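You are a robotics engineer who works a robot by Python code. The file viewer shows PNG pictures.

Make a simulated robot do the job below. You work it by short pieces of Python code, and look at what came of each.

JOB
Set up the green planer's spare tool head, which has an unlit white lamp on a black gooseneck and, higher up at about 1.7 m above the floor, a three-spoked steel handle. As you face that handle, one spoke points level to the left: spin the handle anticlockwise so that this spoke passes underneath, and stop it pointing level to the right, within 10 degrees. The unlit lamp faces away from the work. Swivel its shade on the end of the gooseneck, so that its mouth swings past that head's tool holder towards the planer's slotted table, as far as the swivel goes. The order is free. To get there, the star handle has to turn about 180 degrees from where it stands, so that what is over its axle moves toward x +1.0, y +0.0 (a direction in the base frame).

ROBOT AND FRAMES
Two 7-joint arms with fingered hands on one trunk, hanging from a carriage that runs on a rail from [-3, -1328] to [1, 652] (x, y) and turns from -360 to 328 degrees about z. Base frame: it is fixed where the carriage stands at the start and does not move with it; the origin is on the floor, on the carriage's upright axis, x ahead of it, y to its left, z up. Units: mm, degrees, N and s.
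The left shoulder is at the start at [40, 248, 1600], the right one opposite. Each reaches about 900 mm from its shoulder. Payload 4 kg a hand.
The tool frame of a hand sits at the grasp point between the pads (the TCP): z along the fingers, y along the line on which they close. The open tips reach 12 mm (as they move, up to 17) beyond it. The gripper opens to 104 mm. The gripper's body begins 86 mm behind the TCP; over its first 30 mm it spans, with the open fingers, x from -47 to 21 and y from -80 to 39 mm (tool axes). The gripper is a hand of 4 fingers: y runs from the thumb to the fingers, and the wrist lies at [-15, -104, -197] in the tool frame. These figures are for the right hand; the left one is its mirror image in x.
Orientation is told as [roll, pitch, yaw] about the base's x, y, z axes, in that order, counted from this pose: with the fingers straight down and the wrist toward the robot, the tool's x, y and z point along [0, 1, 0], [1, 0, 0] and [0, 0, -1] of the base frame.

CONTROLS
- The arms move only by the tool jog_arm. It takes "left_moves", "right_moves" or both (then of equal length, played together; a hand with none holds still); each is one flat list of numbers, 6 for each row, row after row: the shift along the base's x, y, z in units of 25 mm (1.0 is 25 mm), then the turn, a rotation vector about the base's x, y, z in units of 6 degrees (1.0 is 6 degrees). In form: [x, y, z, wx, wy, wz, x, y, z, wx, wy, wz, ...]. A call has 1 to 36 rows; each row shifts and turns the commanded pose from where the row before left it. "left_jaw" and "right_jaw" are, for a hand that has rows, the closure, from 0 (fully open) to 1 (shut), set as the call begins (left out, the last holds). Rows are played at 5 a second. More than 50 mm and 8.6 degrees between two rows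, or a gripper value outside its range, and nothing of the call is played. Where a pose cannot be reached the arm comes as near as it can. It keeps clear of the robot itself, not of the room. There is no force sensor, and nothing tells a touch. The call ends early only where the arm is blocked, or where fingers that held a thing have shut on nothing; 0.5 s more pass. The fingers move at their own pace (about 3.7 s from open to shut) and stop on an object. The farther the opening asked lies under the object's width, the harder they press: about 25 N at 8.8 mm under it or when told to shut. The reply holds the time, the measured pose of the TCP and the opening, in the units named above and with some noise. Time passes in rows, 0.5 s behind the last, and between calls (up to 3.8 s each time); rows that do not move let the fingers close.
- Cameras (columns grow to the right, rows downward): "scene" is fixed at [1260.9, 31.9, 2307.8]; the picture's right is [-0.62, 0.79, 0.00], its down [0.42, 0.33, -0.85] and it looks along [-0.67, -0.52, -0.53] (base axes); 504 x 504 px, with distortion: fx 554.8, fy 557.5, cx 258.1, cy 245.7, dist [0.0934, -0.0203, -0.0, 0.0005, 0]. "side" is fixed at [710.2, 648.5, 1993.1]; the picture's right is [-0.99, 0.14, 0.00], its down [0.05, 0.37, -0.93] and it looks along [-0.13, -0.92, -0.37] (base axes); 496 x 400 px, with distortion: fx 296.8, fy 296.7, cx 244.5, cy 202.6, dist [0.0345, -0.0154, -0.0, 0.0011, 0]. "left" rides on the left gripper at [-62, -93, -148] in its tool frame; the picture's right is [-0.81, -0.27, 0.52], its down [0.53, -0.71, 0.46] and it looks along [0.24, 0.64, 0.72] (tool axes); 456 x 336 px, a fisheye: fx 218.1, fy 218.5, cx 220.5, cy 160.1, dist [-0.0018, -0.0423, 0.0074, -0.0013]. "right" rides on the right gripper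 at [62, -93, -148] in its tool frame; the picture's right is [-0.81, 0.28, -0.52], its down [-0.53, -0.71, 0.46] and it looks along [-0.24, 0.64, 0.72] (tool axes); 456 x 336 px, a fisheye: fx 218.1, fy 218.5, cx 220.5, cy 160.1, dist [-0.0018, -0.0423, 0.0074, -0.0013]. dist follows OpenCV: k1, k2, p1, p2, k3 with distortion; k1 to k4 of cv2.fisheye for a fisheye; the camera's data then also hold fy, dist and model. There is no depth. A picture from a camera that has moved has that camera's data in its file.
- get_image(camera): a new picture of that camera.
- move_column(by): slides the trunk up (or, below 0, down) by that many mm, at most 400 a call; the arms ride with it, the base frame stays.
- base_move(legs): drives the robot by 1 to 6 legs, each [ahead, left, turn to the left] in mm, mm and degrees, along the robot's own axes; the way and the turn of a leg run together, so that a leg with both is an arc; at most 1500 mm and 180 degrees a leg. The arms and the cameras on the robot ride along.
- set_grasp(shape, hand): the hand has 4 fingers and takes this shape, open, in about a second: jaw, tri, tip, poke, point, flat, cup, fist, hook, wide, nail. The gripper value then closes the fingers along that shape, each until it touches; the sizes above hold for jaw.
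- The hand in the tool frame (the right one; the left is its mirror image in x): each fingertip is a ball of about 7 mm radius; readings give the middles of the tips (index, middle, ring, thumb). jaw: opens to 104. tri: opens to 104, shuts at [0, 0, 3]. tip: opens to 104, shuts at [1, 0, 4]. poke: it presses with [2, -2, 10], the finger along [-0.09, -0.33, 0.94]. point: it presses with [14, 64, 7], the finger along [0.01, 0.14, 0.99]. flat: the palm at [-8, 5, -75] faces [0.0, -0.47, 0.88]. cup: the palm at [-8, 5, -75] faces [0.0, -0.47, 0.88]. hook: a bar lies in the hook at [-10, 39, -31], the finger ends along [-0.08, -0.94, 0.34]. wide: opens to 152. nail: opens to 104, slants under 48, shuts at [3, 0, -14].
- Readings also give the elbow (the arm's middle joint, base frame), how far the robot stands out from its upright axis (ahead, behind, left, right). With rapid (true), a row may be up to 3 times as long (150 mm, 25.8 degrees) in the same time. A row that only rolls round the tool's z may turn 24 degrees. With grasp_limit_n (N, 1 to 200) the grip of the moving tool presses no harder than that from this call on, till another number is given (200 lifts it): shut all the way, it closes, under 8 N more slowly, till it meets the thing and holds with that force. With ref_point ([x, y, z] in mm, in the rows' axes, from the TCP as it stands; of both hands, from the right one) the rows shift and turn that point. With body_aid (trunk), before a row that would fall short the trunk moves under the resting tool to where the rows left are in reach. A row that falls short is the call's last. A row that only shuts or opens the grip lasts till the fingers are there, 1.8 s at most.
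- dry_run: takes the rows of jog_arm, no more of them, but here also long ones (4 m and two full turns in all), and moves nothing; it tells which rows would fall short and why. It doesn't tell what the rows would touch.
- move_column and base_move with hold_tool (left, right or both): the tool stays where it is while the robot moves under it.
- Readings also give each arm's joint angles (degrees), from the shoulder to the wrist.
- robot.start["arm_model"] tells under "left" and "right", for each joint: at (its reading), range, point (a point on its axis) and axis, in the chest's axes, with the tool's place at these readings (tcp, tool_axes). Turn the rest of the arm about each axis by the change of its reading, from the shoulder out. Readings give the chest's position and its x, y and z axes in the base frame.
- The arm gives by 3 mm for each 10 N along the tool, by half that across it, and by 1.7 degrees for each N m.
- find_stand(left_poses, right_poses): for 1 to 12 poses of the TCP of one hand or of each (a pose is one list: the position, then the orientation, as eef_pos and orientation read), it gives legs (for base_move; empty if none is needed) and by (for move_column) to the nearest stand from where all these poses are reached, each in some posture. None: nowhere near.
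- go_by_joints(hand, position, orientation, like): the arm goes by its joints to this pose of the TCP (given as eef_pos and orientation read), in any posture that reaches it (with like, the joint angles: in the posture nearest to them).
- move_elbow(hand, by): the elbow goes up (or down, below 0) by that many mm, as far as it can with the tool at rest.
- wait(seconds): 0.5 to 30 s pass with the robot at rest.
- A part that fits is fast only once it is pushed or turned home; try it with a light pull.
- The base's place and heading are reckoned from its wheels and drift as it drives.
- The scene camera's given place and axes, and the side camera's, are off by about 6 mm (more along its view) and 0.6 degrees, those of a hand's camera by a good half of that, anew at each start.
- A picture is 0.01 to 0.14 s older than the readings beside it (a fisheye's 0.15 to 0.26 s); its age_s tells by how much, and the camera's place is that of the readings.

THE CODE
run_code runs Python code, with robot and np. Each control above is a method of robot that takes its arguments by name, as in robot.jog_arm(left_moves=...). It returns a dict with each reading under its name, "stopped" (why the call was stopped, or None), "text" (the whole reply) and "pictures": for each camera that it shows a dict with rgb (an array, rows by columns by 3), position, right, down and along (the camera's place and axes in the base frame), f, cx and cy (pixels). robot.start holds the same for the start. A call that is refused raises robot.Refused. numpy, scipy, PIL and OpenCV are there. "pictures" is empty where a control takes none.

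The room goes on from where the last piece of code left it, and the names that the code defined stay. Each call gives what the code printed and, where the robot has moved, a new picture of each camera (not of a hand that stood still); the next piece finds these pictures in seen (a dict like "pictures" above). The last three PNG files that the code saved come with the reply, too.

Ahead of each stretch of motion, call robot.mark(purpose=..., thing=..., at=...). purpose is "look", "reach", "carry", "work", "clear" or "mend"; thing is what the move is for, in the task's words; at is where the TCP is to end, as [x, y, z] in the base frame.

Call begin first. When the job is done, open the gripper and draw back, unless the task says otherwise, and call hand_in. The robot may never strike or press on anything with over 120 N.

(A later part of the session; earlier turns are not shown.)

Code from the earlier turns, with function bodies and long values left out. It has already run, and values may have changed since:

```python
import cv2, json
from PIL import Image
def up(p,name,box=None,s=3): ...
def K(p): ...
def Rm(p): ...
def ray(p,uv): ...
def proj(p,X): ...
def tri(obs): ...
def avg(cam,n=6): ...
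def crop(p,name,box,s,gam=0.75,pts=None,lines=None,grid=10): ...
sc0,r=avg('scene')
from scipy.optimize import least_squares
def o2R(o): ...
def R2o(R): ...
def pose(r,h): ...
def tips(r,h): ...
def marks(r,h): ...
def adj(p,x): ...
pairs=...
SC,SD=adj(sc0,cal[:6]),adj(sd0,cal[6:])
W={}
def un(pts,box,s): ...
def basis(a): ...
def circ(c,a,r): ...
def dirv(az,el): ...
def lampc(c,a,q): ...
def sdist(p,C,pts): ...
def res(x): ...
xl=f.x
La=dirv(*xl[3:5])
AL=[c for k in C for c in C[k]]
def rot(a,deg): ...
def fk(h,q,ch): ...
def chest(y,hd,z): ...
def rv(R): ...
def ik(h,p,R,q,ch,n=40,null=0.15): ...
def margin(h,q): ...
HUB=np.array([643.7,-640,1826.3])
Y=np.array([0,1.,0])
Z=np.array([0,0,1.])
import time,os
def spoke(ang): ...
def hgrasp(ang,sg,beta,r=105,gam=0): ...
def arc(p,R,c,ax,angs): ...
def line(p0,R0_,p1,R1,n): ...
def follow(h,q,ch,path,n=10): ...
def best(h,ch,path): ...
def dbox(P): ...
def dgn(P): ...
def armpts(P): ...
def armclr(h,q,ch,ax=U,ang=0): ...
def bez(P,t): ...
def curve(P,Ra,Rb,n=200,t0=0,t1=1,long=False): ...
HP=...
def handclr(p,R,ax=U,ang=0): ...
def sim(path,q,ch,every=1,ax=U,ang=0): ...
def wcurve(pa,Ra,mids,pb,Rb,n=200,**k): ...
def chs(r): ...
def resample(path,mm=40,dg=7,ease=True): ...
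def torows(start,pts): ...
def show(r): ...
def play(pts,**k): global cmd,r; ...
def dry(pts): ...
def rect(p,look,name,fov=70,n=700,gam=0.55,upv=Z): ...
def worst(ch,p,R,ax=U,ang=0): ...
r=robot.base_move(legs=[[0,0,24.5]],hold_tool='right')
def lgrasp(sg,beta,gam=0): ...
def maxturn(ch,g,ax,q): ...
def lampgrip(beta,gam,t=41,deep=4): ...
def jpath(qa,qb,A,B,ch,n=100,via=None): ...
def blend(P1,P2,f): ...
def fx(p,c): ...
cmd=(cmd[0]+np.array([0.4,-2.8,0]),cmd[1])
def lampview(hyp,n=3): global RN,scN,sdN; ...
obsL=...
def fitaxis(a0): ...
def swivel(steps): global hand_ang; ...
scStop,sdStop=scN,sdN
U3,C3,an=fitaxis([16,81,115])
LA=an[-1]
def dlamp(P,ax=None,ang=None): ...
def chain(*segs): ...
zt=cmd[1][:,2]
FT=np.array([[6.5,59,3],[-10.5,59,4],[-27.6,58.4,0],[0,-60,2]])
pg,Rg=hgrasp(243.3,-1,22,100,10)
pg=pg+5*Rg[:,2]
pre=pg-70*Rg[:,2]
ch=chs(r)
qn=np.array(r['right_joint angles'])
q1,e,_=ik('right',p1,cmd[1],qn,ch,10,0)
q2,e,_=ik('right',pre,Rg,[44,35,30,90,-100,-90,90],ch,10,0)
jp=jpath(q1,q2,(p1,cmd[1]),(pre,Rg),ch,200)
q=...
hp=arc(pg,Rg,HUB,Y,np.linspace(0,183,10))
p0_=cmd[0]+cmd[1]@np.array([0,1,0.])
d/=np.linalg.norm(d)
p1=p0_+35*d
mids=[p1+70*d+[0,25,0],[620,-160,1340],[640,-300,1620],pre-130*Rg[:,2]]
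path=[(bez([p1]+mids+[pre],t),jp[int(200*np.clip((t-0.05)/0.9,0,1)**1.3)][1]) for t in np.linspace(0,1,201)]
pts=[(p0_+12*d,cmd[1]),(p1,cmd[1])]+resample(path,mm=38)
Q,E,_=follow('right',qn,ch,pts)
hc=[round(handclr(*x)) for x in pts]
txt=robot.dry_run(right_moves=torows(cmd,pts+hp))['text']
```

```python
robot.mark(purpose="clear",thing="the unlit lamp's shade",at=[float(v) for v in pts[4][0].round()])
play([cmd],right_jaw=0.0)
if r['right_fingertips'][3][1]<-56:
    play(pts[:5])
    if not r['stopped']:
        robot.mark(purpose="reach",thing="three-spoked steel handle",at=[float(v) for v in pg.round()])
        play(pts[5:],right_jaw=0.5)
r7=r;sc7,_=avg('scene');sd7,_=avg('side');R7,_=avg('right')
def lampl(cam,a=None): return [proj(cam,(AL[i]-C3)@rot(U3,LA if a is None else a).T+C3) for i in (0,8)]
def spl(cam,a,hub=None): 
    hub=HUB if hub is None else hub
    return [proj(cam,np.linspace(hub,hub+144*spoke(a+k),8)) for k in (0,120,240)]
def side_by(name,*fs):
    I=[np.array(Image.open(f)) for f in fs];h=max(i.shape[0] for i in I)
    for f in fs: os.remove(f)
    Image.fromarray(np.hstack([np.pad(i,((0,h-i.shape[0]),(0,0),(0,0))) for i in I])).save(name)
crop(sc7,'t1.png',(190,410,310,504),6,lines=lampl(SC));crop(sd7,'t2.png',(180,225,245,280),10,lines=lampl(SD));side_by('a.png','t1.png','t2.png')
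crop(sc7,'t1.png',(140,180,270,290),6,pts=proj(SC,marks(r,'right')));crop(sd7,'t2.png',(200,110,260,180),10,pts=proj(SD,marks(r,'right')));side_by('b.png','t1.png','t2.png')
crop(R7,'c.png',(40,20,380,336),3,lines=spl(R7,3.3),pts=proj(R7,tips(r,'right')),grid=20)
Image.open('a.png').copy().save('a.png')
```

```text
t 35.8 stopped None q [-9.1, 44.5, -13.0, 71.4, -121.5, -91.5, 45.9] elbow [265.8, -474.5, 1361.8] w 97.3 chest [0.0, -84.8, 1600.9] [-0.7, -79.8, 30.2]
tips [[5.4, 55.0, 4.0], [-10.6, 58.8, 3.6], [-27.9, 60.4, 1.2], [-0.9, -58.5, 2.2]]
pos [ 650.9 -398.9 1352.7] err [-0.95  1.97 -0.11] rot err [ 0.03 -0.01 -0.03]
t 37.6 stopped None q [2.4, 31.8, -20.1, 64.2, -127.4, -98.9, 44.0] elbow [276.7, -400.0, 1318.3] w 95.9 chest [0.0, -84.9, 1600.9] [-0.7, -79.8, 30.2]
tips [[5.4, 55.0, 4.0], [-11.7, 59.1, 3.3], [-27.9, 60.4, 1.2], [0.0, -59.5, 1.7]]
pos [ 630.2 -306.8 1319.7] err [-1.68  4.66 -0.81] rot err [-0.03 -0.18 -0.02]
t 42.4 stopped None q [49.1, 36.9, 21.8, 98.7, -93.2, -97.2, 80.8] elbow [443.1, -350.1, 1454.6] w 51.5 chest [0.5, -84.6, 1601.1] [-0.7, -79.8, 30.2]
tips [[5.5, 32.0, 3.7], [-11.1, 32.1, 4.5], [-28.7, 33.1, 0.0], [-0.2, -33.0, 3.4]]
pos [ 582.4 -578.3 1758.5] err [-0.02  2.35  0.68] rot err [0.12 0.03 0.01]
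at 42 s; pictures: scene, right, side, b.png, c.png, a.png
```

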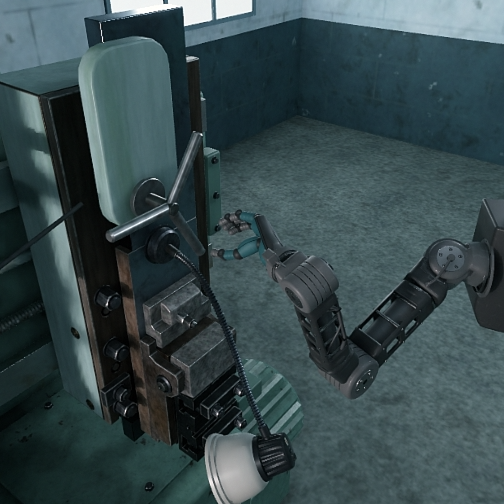

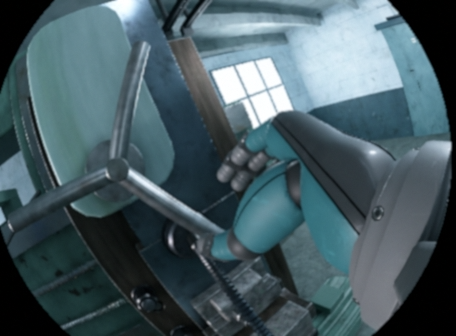

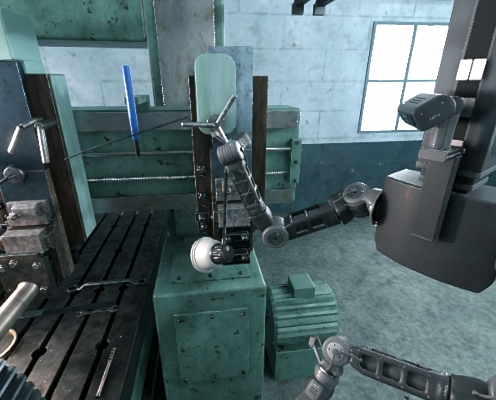

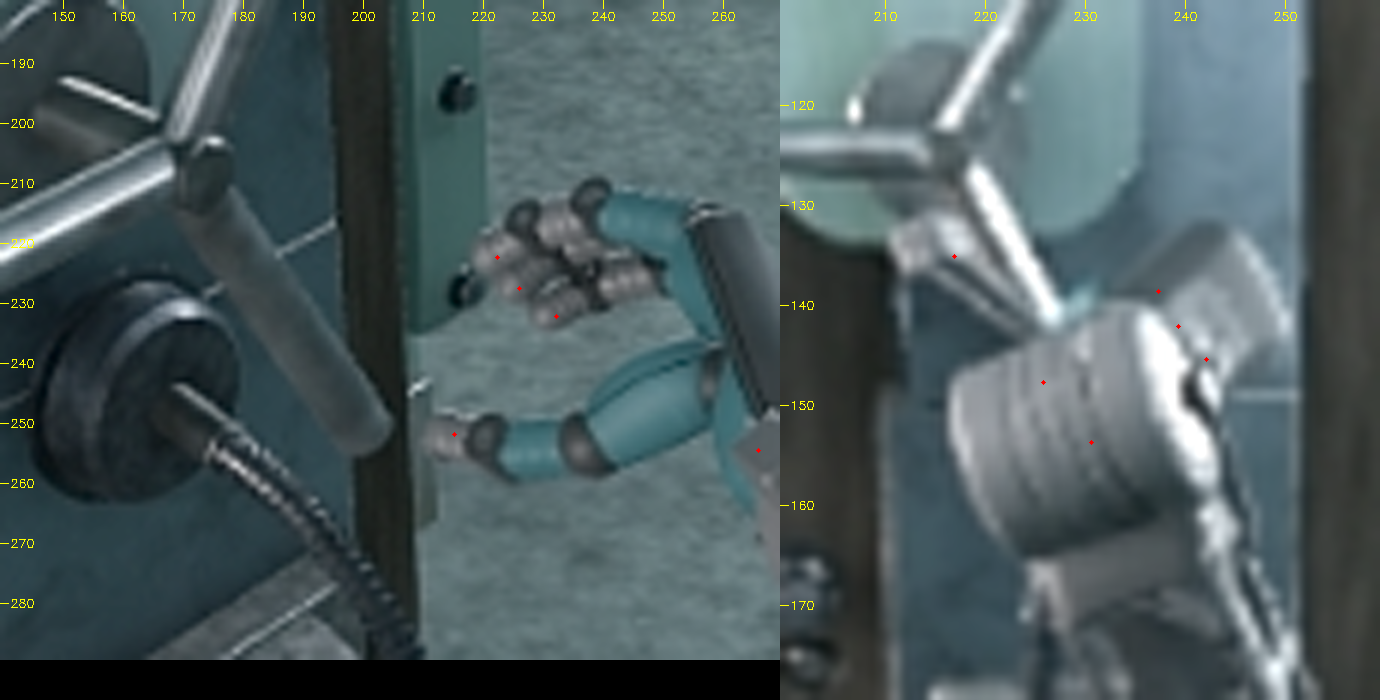

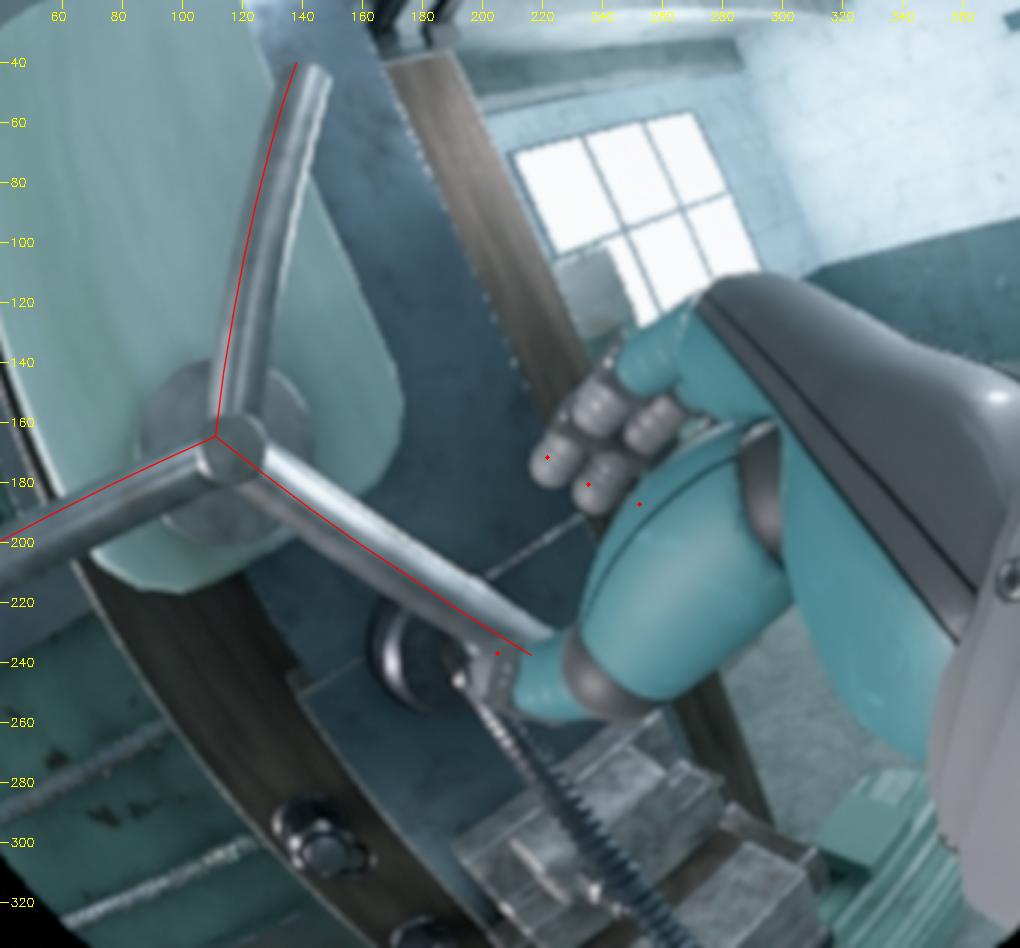

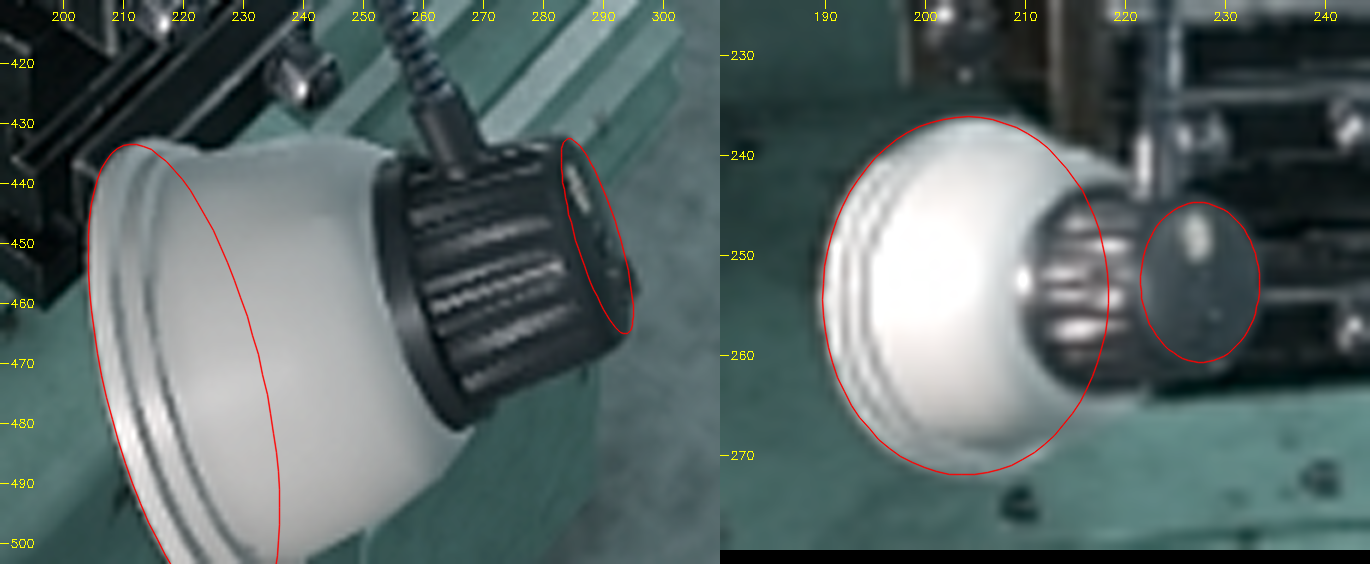

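```python
offH=np.array([1.7,1.2]);offS=np.array([-0.8,0])
bh=(40,20)
SP={0:un([(150,487),(90,515),(20,553)],bh,3),120:un([(242,380),(256,290),(277,190),(300,100)],bh,3),240:un([(300,497),(370,550),(440,595)],bh,3)}
def dl(L,pt):
    d=np.linalg.norm(L-pt,axis=1);i=min(d.argmin(),len(L)-2);t=L[i+1]-L[i];t/=np.linalg.norm(t);v=pt-L[i];return t[0]*v[1]-t[1]*v[0]
def res(x):
    h=x[:3];a=x[3];Ls=x[4];Rz=rot(Z,x[5]);sp=lambda k:Rz@spoke(a+k);ax=Rz@Y;r_=[]
    for k,nm in ((0,'tipL'),(120,'tipU'),(240,'tipD')):
        r_+=list((proj(SC,h+Ls*sp(k))[0]+offS-pairs[nm][0])/1.)+list((proj(SD,h+Ls*sp(k))[0]+[-1,0]-pairs[nm][1])/1.)
        L=proj(R7,np.linspace(h,h+Ls*sp(k),150))+offH;r_+=[dl(L,pt)/1.2 for pt in SP[k]]
    r_+=list((proj(R7,h+Ls*sp(120))[0]+offH-(141.5,42))/1.5)
    r_+=list((proj(R7,h+x[6]*ax)[0]+offH-(116.3,169))/1)+list(proj(SC,h+x[6]*ax)[0]+offS-pairs['hubfront'][0])
    r_+=list((proj(R7,h+x[7]*ax)[0]+offH-(114.7,170))/1.5)+list(proj(SC,h+x[7]*ax)[0]+offS-pairs['disc'][0])
    return r_+[x[5]/0.7]
f=least_squares(res,np.r_[HUB,3.3,144,0,10,-60]);xh=f.x;print(xh,np.std(f.fun))
def shift(a,b,box):
    x0,y0,x1,y1=box;g=lambda p:cv2.GaussianBlur(cv2.cvtColor(p['rgb'],cv2.COLOR_RGB2GRAY).astype(np.float32),(0,0),0.6)
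    Wm=np.array([[1,0,x0],[0,1,y0]],np.float32);cc,Wm=cv2.findTransformECC(g(a)[y0:y1,x0:x1],g(b),Wm,cv2.MOTION_TRANSLATION,(3,100,1e-5),None,1);return cc,Wm[:,2]-[x0,y0]
print(shift(scStop,sc7,(200,428,230,470)),shift(sdStop,sd7,(186,238,200,266)),(lampl(SC,LA-1)[1]-lampl(SC)[1]).mean(0),(lampl(SD,LA-1)[1]-lampl(SD)[1]).mean(0))
```

```text
[ 640.68 -641.83 1822.66    2.91  143.59   -0.14    2.48  -63.41] 0.6504743560762485
(0.996881810584598, array([-0.17,  0.15])) (0.9967797329985301, array([-0.15,  0.02])) [ 0.19 -0.49] [0.38 0.05]
at 42 s; pictures: none, as the robot has not moved
```

```python
HUB=xh[:3].copy();A0=xh[3]
cmd=(cmd[0]+np.array([0,2.2,0.4]),cmd[1])
pg,Rg=hgrasp(240+A0,-1,22,100,10);pg=pg+5*Rg[:,2]
ap=resample([cmd,(pg-35*Rg[:,2],Rg),(pg,Rg)],mm=20)
robot.mark(purpose="reach",thing="three-spoked steel handle",at=[float(v) for v in pg.round()])
play(ap)
if not r['stopped']: play([cmd],right_jaw=1.0,grasp_limit_n=25)
sc8,_=avg('scene',3);R8,_=avg('right',3)
crop(sc8,'a.png',(130,170,260,290),7,pts=proj(SC,marks(r,'right')))
crop(R8,'c.png',(40,20,380,336),3,lines=spl(R8,A0),pts=proj(R8,tips(r,'right')),grid=20)
dry(arc(*cmd,HUB,Y,np.linspace(6,186,31)))
```

```text
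t 43.7 stopped None q [45.1, 39.5, 30.3, 93.4, -88.5, -91.6, 87.9] elbow [431.5, -371.4, 1449.5] w 51.5 chest [0.5, -84.7, 1601.1] [-0.7, -79.8, 30.2]
tips [[5.5, 32.0, 3.7], [-11.1, 32.1, 4.5], [-28.7, 33.1, 0.0], [-0.2, -33.0, 3.4]]
pos [ 596.7 -648.  1731. ] err [ 0.3  -1.61 -1.01] rot err [ 0.03 -0.39  0.05]
t 46.1 stopped None q [45.0, 39.4, 30.5, 93.4, -88.3, -91.4, 87.8] elbow [431.8, -371.5, 1446.7] w 15.2 chest [0.5, -84.9, 1601.1] [-0.7, -79.8, 30.2]
tips [[5.8, 16.3, 3.9], [-10.7, 17.3, 3.7], [-27.1, 18.8, 0.6], [-0.2, -8.0, 1.4]]
pos [ 597.9 -648.8 1730.4] err [ 1.5  -2.41 -1.61] rot err [ 0.16 -0.23  0.07]
every row is in reach
right fingertips at the last pose, as now bent (base frame): [[703.0, -657.0, 1896.0], [714.0, -654.0, 1908.0], [725.0, -649.0, 1919.0], [688.0, -645.0, 1912.0]]
at 46 s; pictures: scene, right, side, a.png, c.png
```

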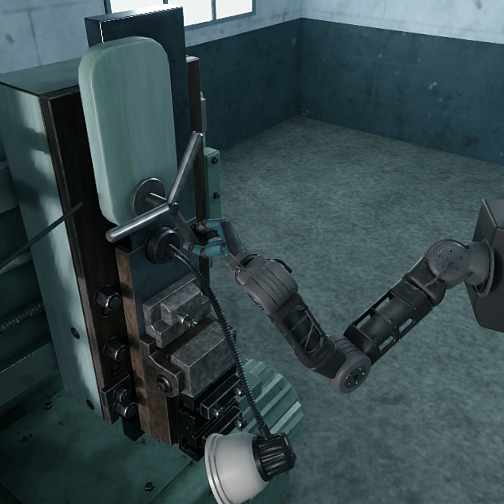

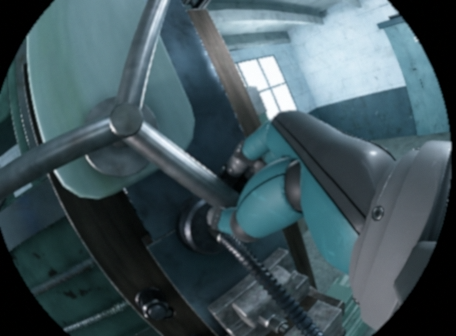

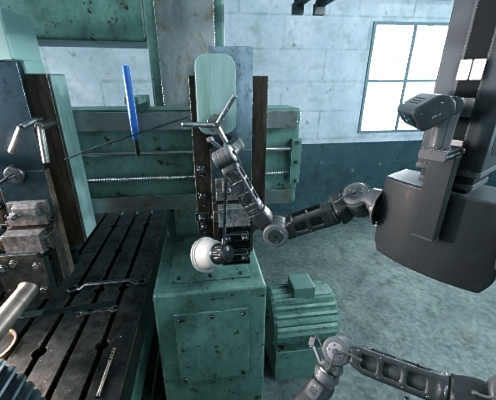

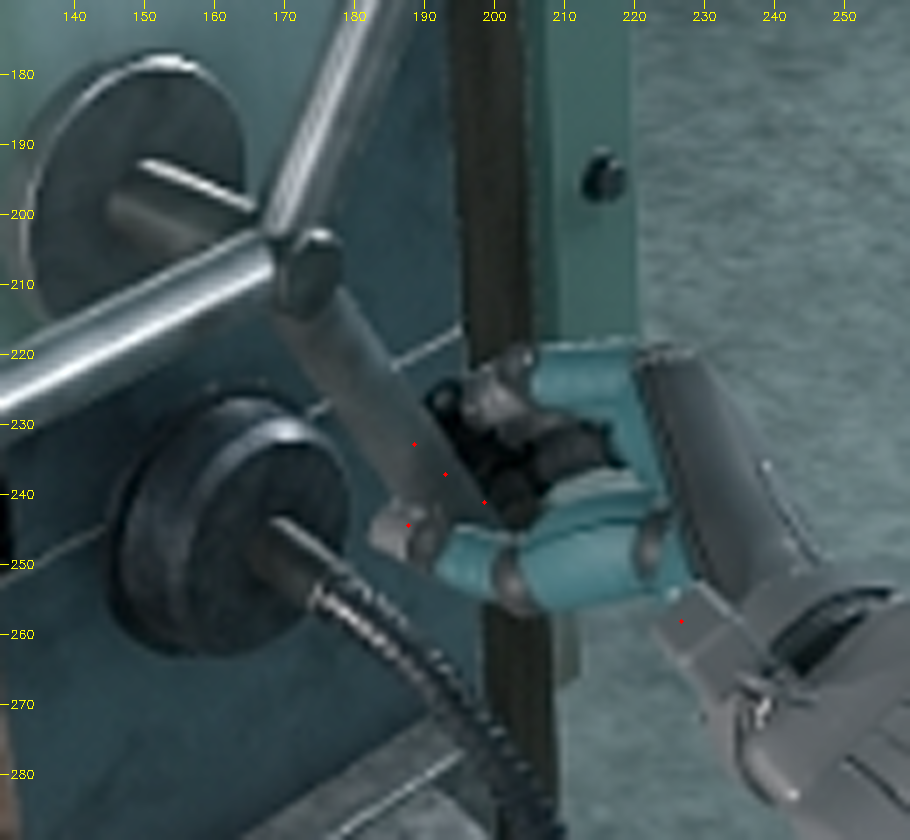

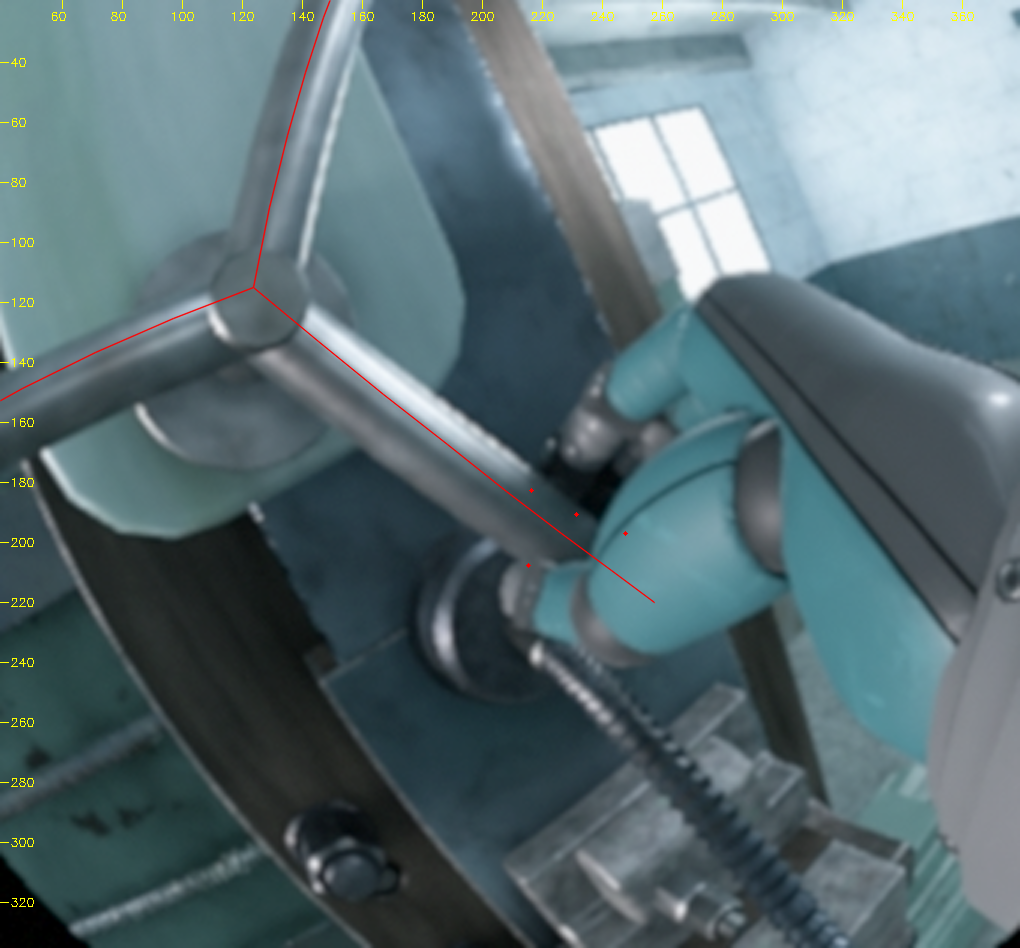

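```python
cmd=(cmd[0]+np.array([0.2,-1,-0.6]),cmd[1]);h0=cmd
robot.mark(purpose="work",thing="three-spoked steel handle",at=[float(v) for v in arc(*h0,HUB,Y,[183])[0][0].round()])
play(arc(*h0,HUB,Y,[2,7,13,20,27,34,40]))
e=pose(r,'right')[0]-cmd[0]
if not r['stopped'] and np.linalg.norm(e)<4 and 10<r['right_grip_width']<24 and r['right_fingertips'][3][1]>-15:
    play(arc(*h0,HUB,Y,[44]+list(np.linspace(51,175,19))+[180,183]))
def hview(a):
    global scN,sdN,RN
    scN,_=avg('scene',4);sdN,_=avg('side',4);RN,_=avg('right',3)
    crop(scN,'t1.png',(95,120,250,290),5,lines=spl(SC,a,HUB+[3,1.8,3.6]));crop(sdN,'t2.png',(175,80,260,170),9,lines=spl(SD,a,HUB+[3,1.8,3.6]));side_by('a.png','t1.png','t2.png')
    crop(RN,'c.png',(40,20,380,336),2,lines=spl(RN,a),grid=20)
hview(A0-np.degrees(np.linalg.norm(rv(cmd[1]@h0[1].T))) if cmd[0][2]<1850 else A0-183)
```

```text
t 47.9 stopped None q [40.8, 44.7, 31.3, 102.2, -83.6, -83.6, 40.4] elbow [420.8, -407.5, 1449.9] w 13.4 chest [0.1, -84.5, 1600.6] [-0.7, -79.8, 30.2]
tips [[7.1, 15.2, 3.3], [-11.1, 17.1, 3.6], [-26.7, 17.0, -0.7], [0.4, -9.3, 2.1]]
pos [ 548.  -648.4 1776.4] err [-0.26 -1.01 -4.7 ] rot err [ 0.52  0.19 -0.07]
at 48 s; pictures: scene, right, side, a.png, c.png
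```

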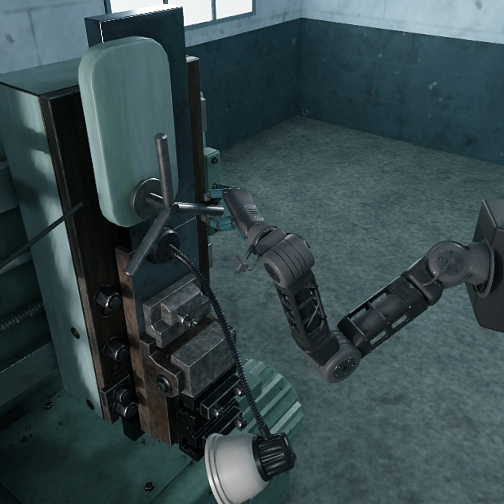

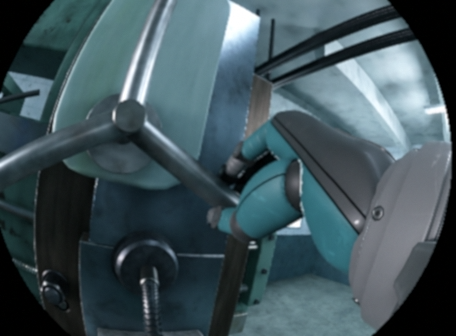

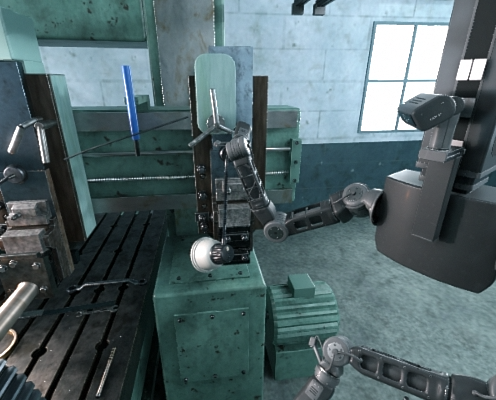

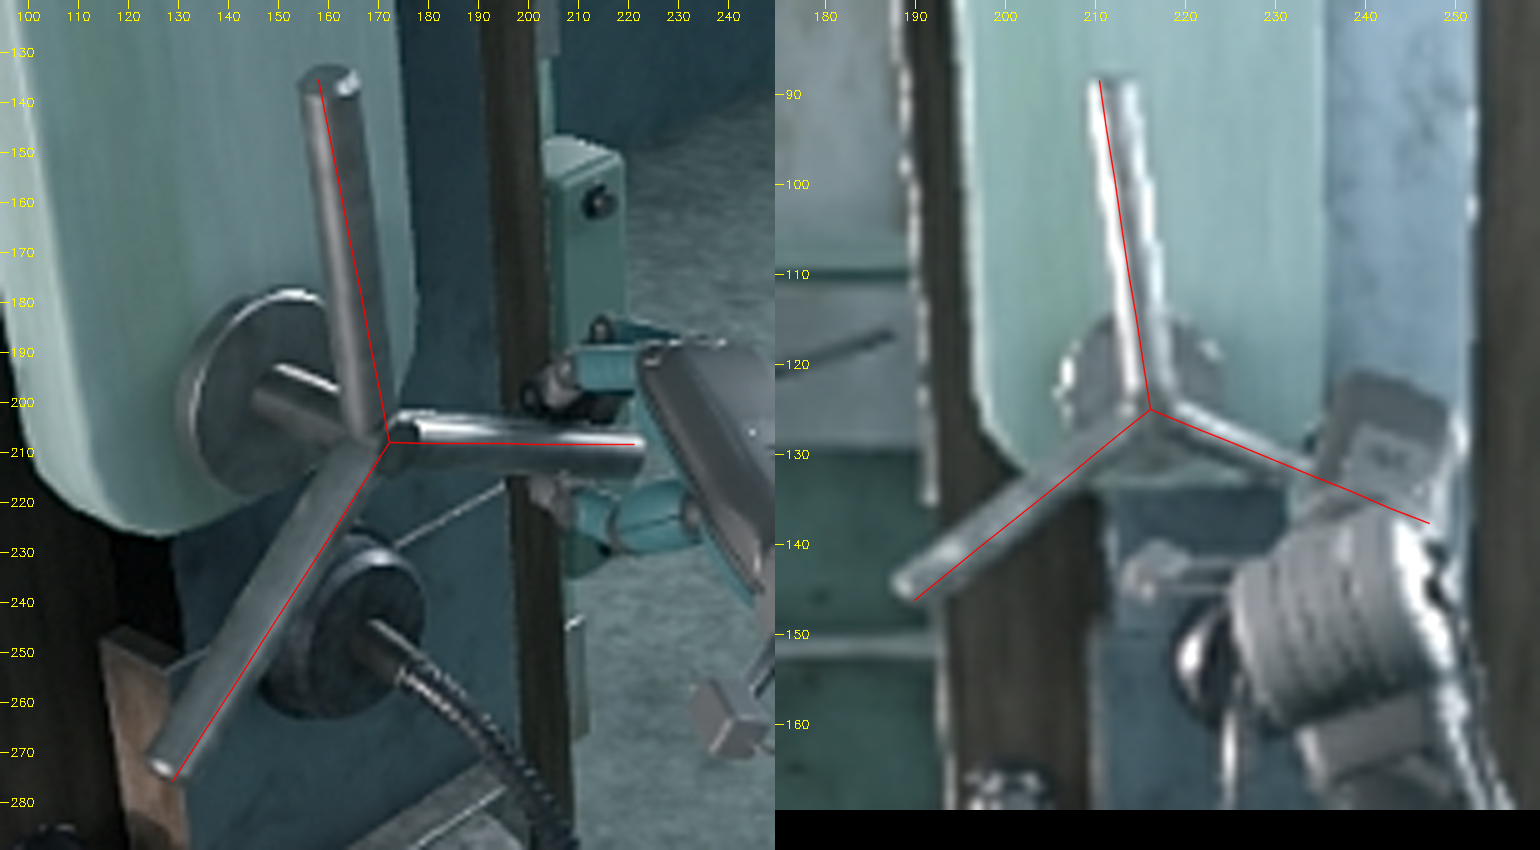

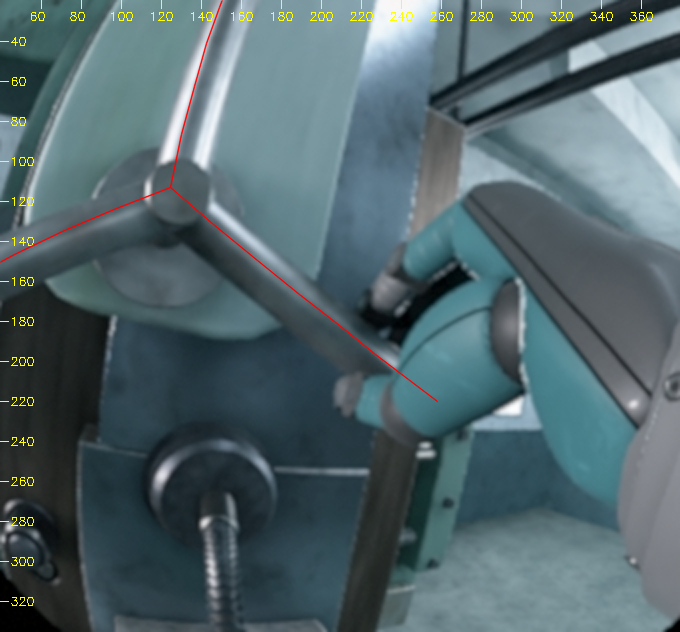

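```python
H2=HUB+np.array([0,0,-1.5])
an_=np.r_[3,np.linspace(9,137,20),142,145]
pts=[(a+np.array([0,-0.5,-1.5])*min(1,t/30),B) for (a,B),t in zip(arc(*cmd,HUB,Y,an_),an_)]
play(pts)
hview(-180)
```

```text
t 53.0 stopped None q [86.0, 55.8, -10.7, 64.7, -46.2, -82.2, -97.4] elbow [455.7, -414.7, 1616.6] w 14.3 chest [0.5, -85.0, 1601.4] [-0.7, -79.8, 30.2]
tips [[5.4, 14.1, 3.0], [-11.1, 17.1, 3.6], [-28.2, 18.1, 0.2], [0.4, -9.3, 2.1]]
pos [ 689.4 -649.1 1911.7] err [-3.16 -1.21  3.49] rot err [-0.27  0.01 -0.07]
at 53 s; pictures: scene, right, side, a.png, c.png
```

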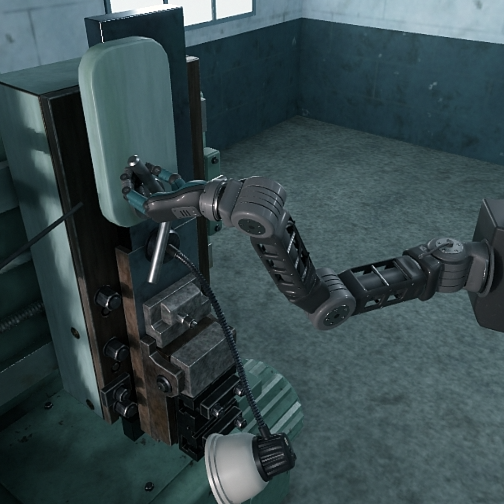

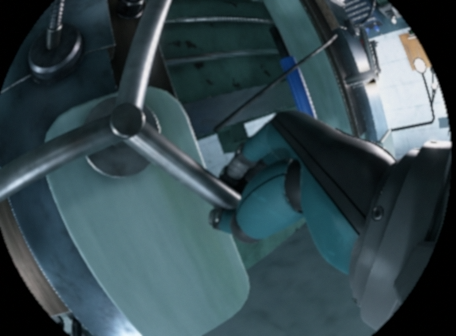

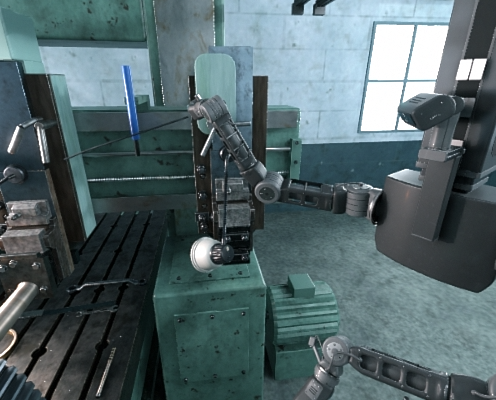

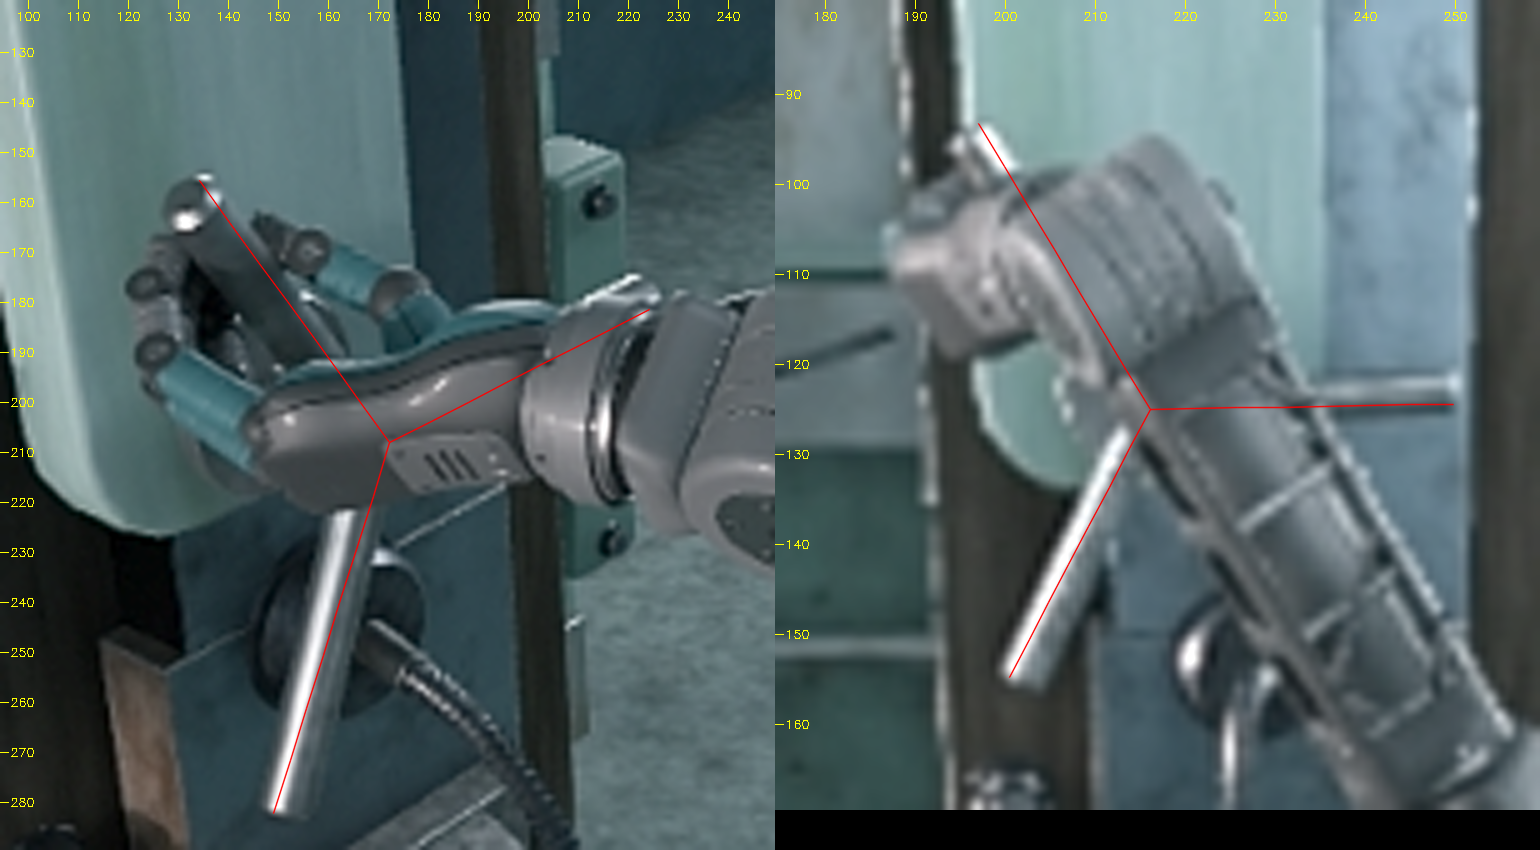

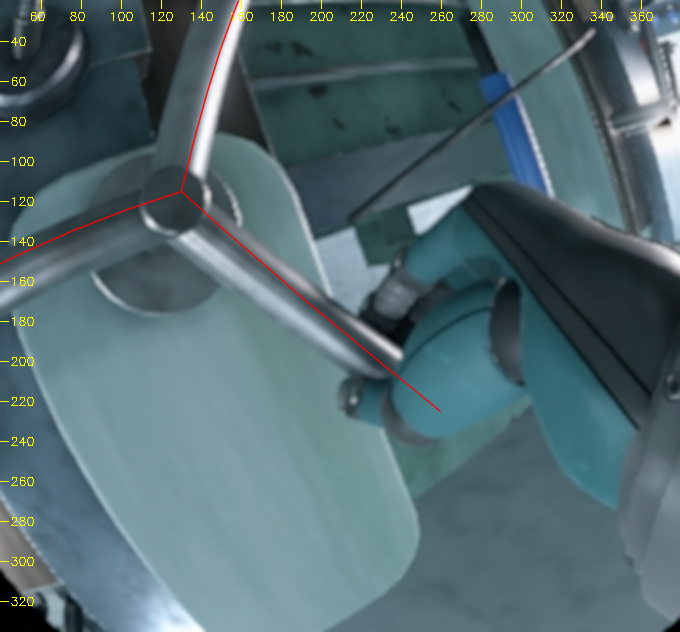

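```python
zt=cmd[1][:,2];pe=cmd[0]-120*zt
pts=resample([cmd,(pe,cmd[1])],mm=30)
txt=robot.dry_run(right_moves=torows(cmd,pts))['text'];print(txt,pe)
if txt.startswith('every'):
    robot.mark(purpose="clear",thing="three-spoked steel handle",at=[float(v) for v in pe.round()])
    play([cmd],right_jaw=0.5)
    if r['right_grip_width']>42: play(pts,right_jaw=0.0)
hview(-180)
print(shift(scStop,scN,(200,428,230,470)),shift(sdStop,sdN,(186,238,200,266)))
crop(scN,'t1.png',(190,410,310,504),5,lines=lampl(SC));crop(sdN,'t2.png',(180,225,245,280),8,lines=lampl(SD));side_by('b.png','t1.png','t2.png')
```

```text
every row is in reach
right fingertips at the last pose, as now bent (base frame): [[726.0, -546.0, 1857.0], [738.0, -544.0, 1869.0], [749.0, -539.0, 1881.0], [711.0, -535.0, 1872.0]] [ 718.99 -538.32 1867.04]
t 54.1 stopped None q [85.8, 55.4, -10.8, 64.6, -46.1, -82.2, -97.1] elbow [457.9, -412.1, 1614.2] w 52.2 chest [0.5, -84.7, 1601.3] [-0.7, -79.8, 30.2]
tips [[5.6, 32.9, 3.5], [-10.4, 33.0, 2.2], [-28.4, 33.8, 0.7], [-0.4, -36.0, 2.1]]
pos [ 692.4 -646.1 1908.8] err [-0.16  1.79  0.59] rot err [-0.19 -0.03  0.28]
t 55.8 stopped None q [79.2, 48.1, -14.0, 69.9, -50.6, -92.2, -92.0] elbow [470.6, -368.4, 1588.2] w 97.1 chest [0.5, -84.7, 1601.3] [-0.7, -79.8, 30.2]
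tips [[6.3, 58.7, 2.6], [-11.6, 59.2, 3.8], [-28.1, 59.4, 0.9], [-0.6, -58.3, 1.0]]
pos [ 717.1 -535.8 1867.8] err [-1.89  2.52  0.76] rot err [-0.11 -0.07  0.24]
(0.9985601536127333, array([-0.17,  0.06])) (0.9963295878375872, array([-0.14,  0.15]))
at 58 s; pictures: scene, right, side, a.png, c.png, b.png
```

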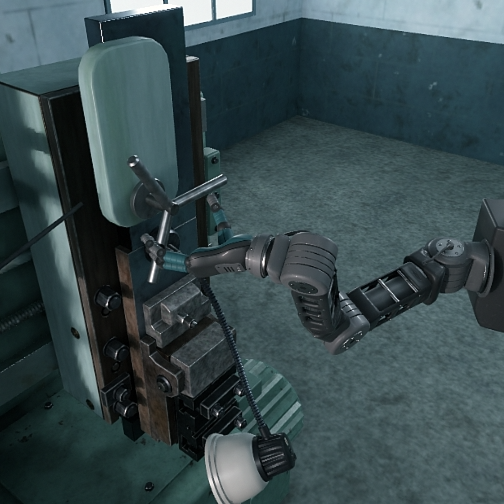

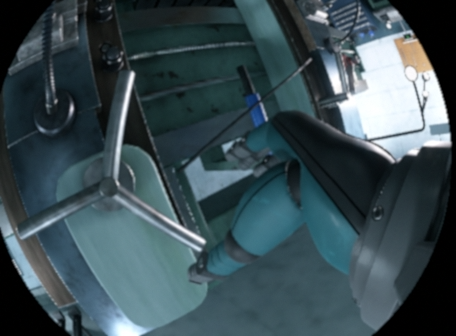

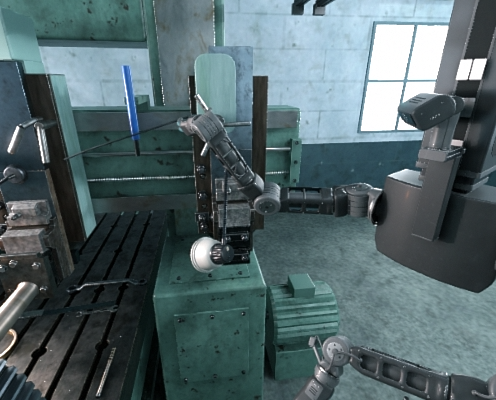

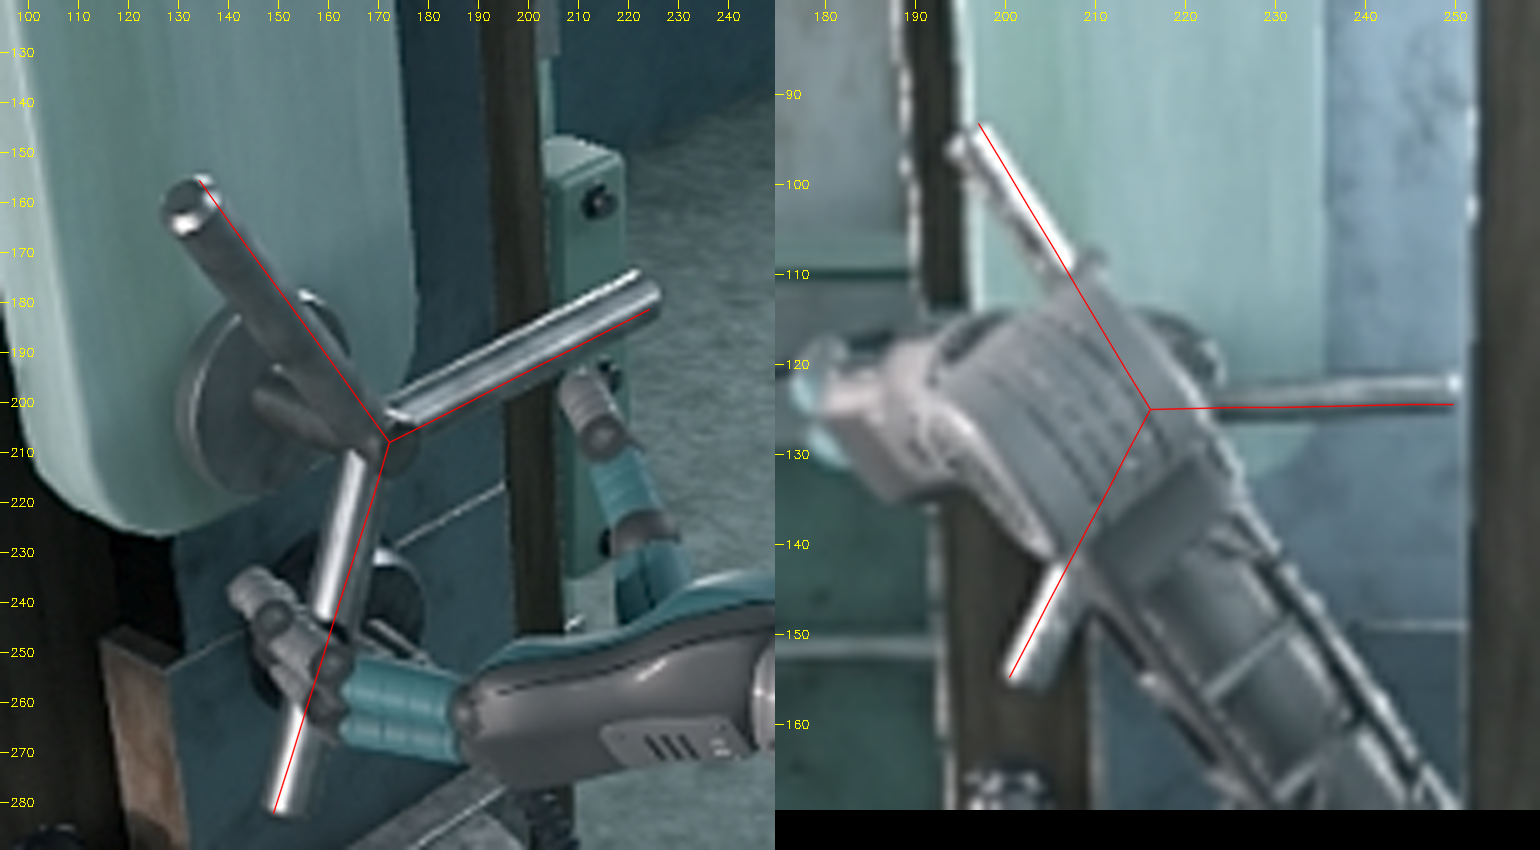

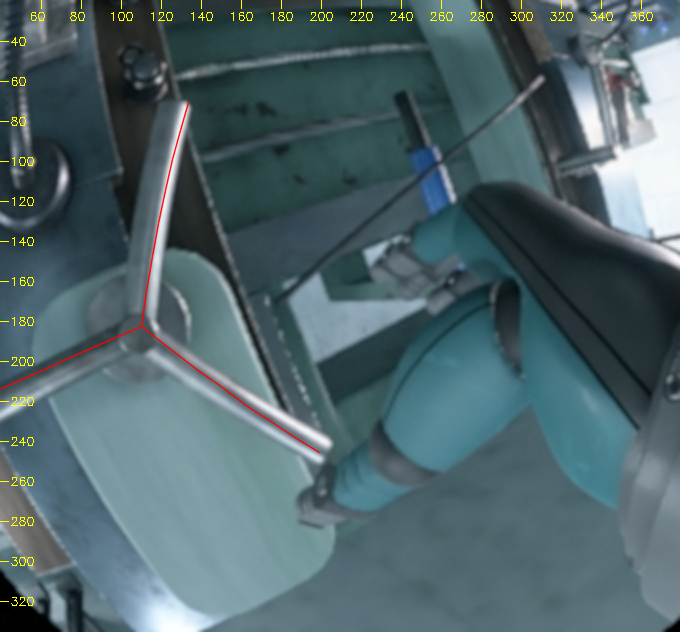

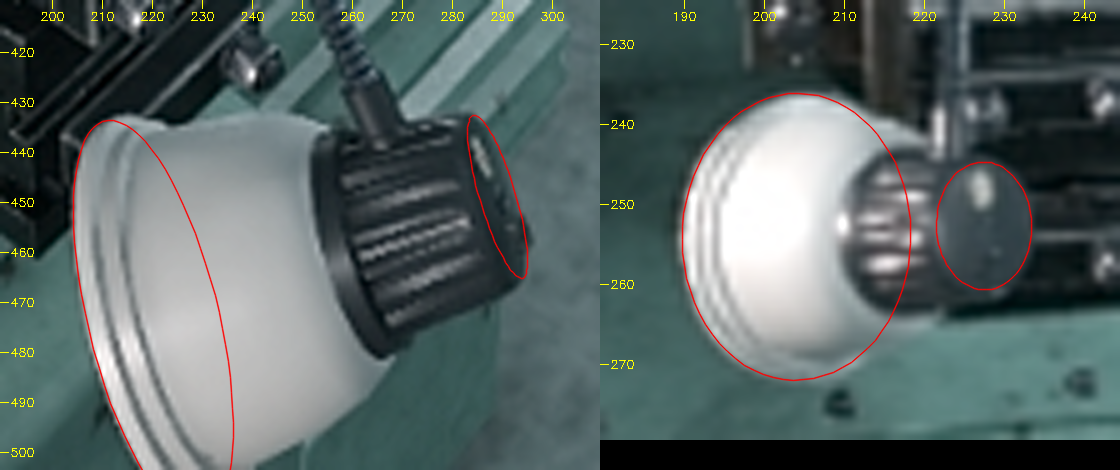

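```python
T=[tri([(SC,a),(SD,b)])[0] for a,b in (((223.5,178.5),(250,123)),((132.3,160),(195.7,94.6)),((151.3,282),(202,155.3)))]
c=np.mean(T,0);print(c,[np.degrees(np.arctan2(t[2]-c[2],t[0]-c[0])).round(1) for t in T])
for nm,(a,b) in {'7':(sc7,sd7),'N':(scN,sdN)}.items():
    print(nm,'background',shift(scStop,a,(100,340,200,440))[1],shift(sdStop,b,(100,230,180,330))[1],'rim',shift(scStop,a,(200,428,230,500))[1],shift(sdStop,b,(186,238,200,266))[1],'cap',shift(scStop,a,(276,428,294,448))[1],shift(sdStop,b,(223,243,232,252))[1])
crop(scStop,'t1.png',(195,420,305,504),6);crop(scN,'t2.png',(195,420,305,504),6);side_by('a.png','t1.png','t2.png')
m=rot(U3,LA)@La;print('mouth axis meets table height at',C3+m*(800-C3[2])/m[2],proj(SD,C3+m*(800-C3[2])/m[2]))
print('arm clearance',armclr('right',r['right_joint angles'],chs(r)))
```

```text
[ 643.33 -640.85 1825.09] [np.float64(177.5), np.float64(57.0), np.float64(-62.4)]
7 background [-0.    0.04] [0.02 0.04] rim [-0.16  0.2 ] [-0.15  0.02] cap [-0.15  0.15] [0.13 0.19]
N background [ 0.01 -0.  ] [0.04 0.01] rim [-0.18  0.13] [-0.14  0.15] cap [-0.14  0.15] [0.13 0.23]
mouth axis meets table height at [ 1468.86 -1325.31   800.  ] [[101.24 259.41]]
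arm clearance 157.50224728714701
at 58 s; pictures: a.png
```

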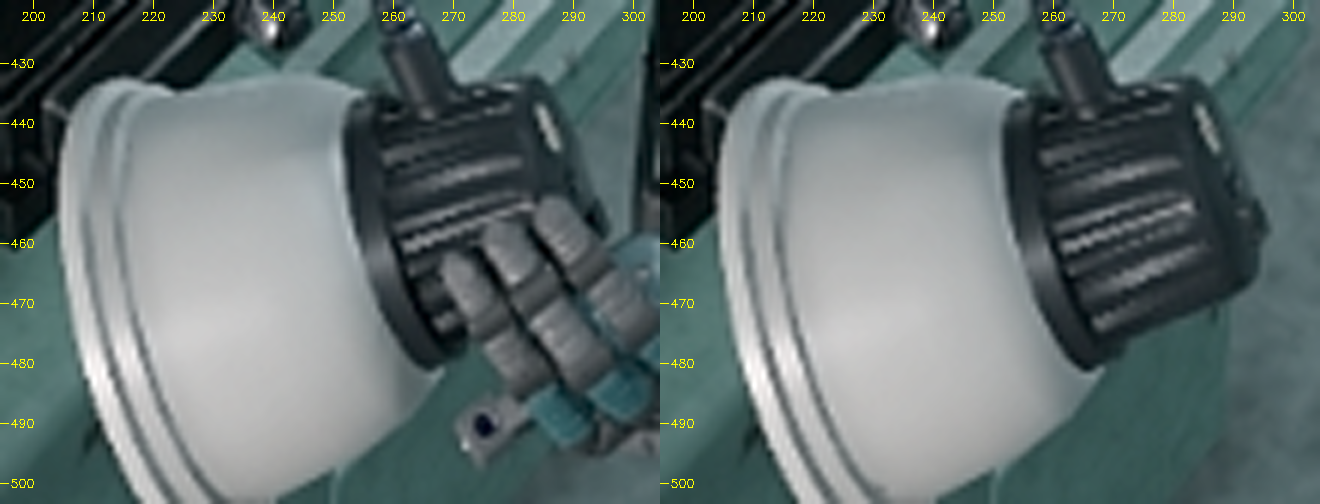

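```python
for nm,box in {'neck':(244,395,266,424),'sleeve':(255,420,272,436),'label':(282,434,290,447),'collar':(246,430,258,444),'rimtop':(202,428,226,446),'rimleft':(200,446,220,480),'rimlow':(206,485,232,503)}.items():
    print(nm,[shift(scStop,a,box)[1] for a in (sc7,scN)],shift(sc0,scN,box)[1] if nm=='neck' else '')
for nm,box in {'neck':(219,222,229,242),'label':(224,244,231,253),'rimleft':(186,244,194,262),'rimtop':(192,232,212,242)}.items():
    print('side',nm,[shift(sdStop,a,box)[1] for a in (sd7,sdN)])
lab=lambda a:(W['label']-C3)@rot(U3,a).T+C3
print('label per deg',proj(SC,lab(LA+1))-proj(SC,lab(LA)),proj(SD,lab(LA+1))-proj(SD,lab(LA)))
a,b=lampl(SC)[1],lampl(SC,LA+1)[1];print('rim per deg',b.min(0)-a.min(0))
d=(scN['rgb'].astype(float)-scStop['rgb']).mean(2)[380:504,190:310];Image.fromarray(cv2.resize(np.clip(128+4*d,0,255).astype(np.uint8),None,fx=7,fy=7,interpolation=cv2.INTER_NEAREST)).save('a.png')
```

```text
neck [array([ 0.  , -0.03]), array([ 0.05, -0.02])] [-0.06  0.05]
sleeve [array([-0.09,  0.11]), array([-0.11,  0.07])] 
label [array([-0.09,  0.25]), array([-0.06,  0.23])] 
collar [array([-0.08,  0.02]), array([-0.07,  0.  ])] 
rimtop [array([-0.21,  0.1 ]), array([-0.16,  0.05])] 
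rimleft [array([-0.15,  0.2 ]), array([-0.15,  0.17])] 
rimlow [array([-0.18,  0.08]), array([-0.17,  0.08])] 
side neck [array([ 0.01, -0.04]), array([-0.01, -0.04])]
side label [array([0.11, 0.18]), array([0.11, 0.22])]
side rimleft [array([-0.16, -0.29]), array([-0.15, -0.18])]
side rimtop [array([-0.15, -0.02]), array([ 0.02, -0.03])]
label per deg [[ 0.08 -0.15]] [[0.14 0.02]]
rim per deg [0.1  0.48]
at 58 s; pictures: a.png
```

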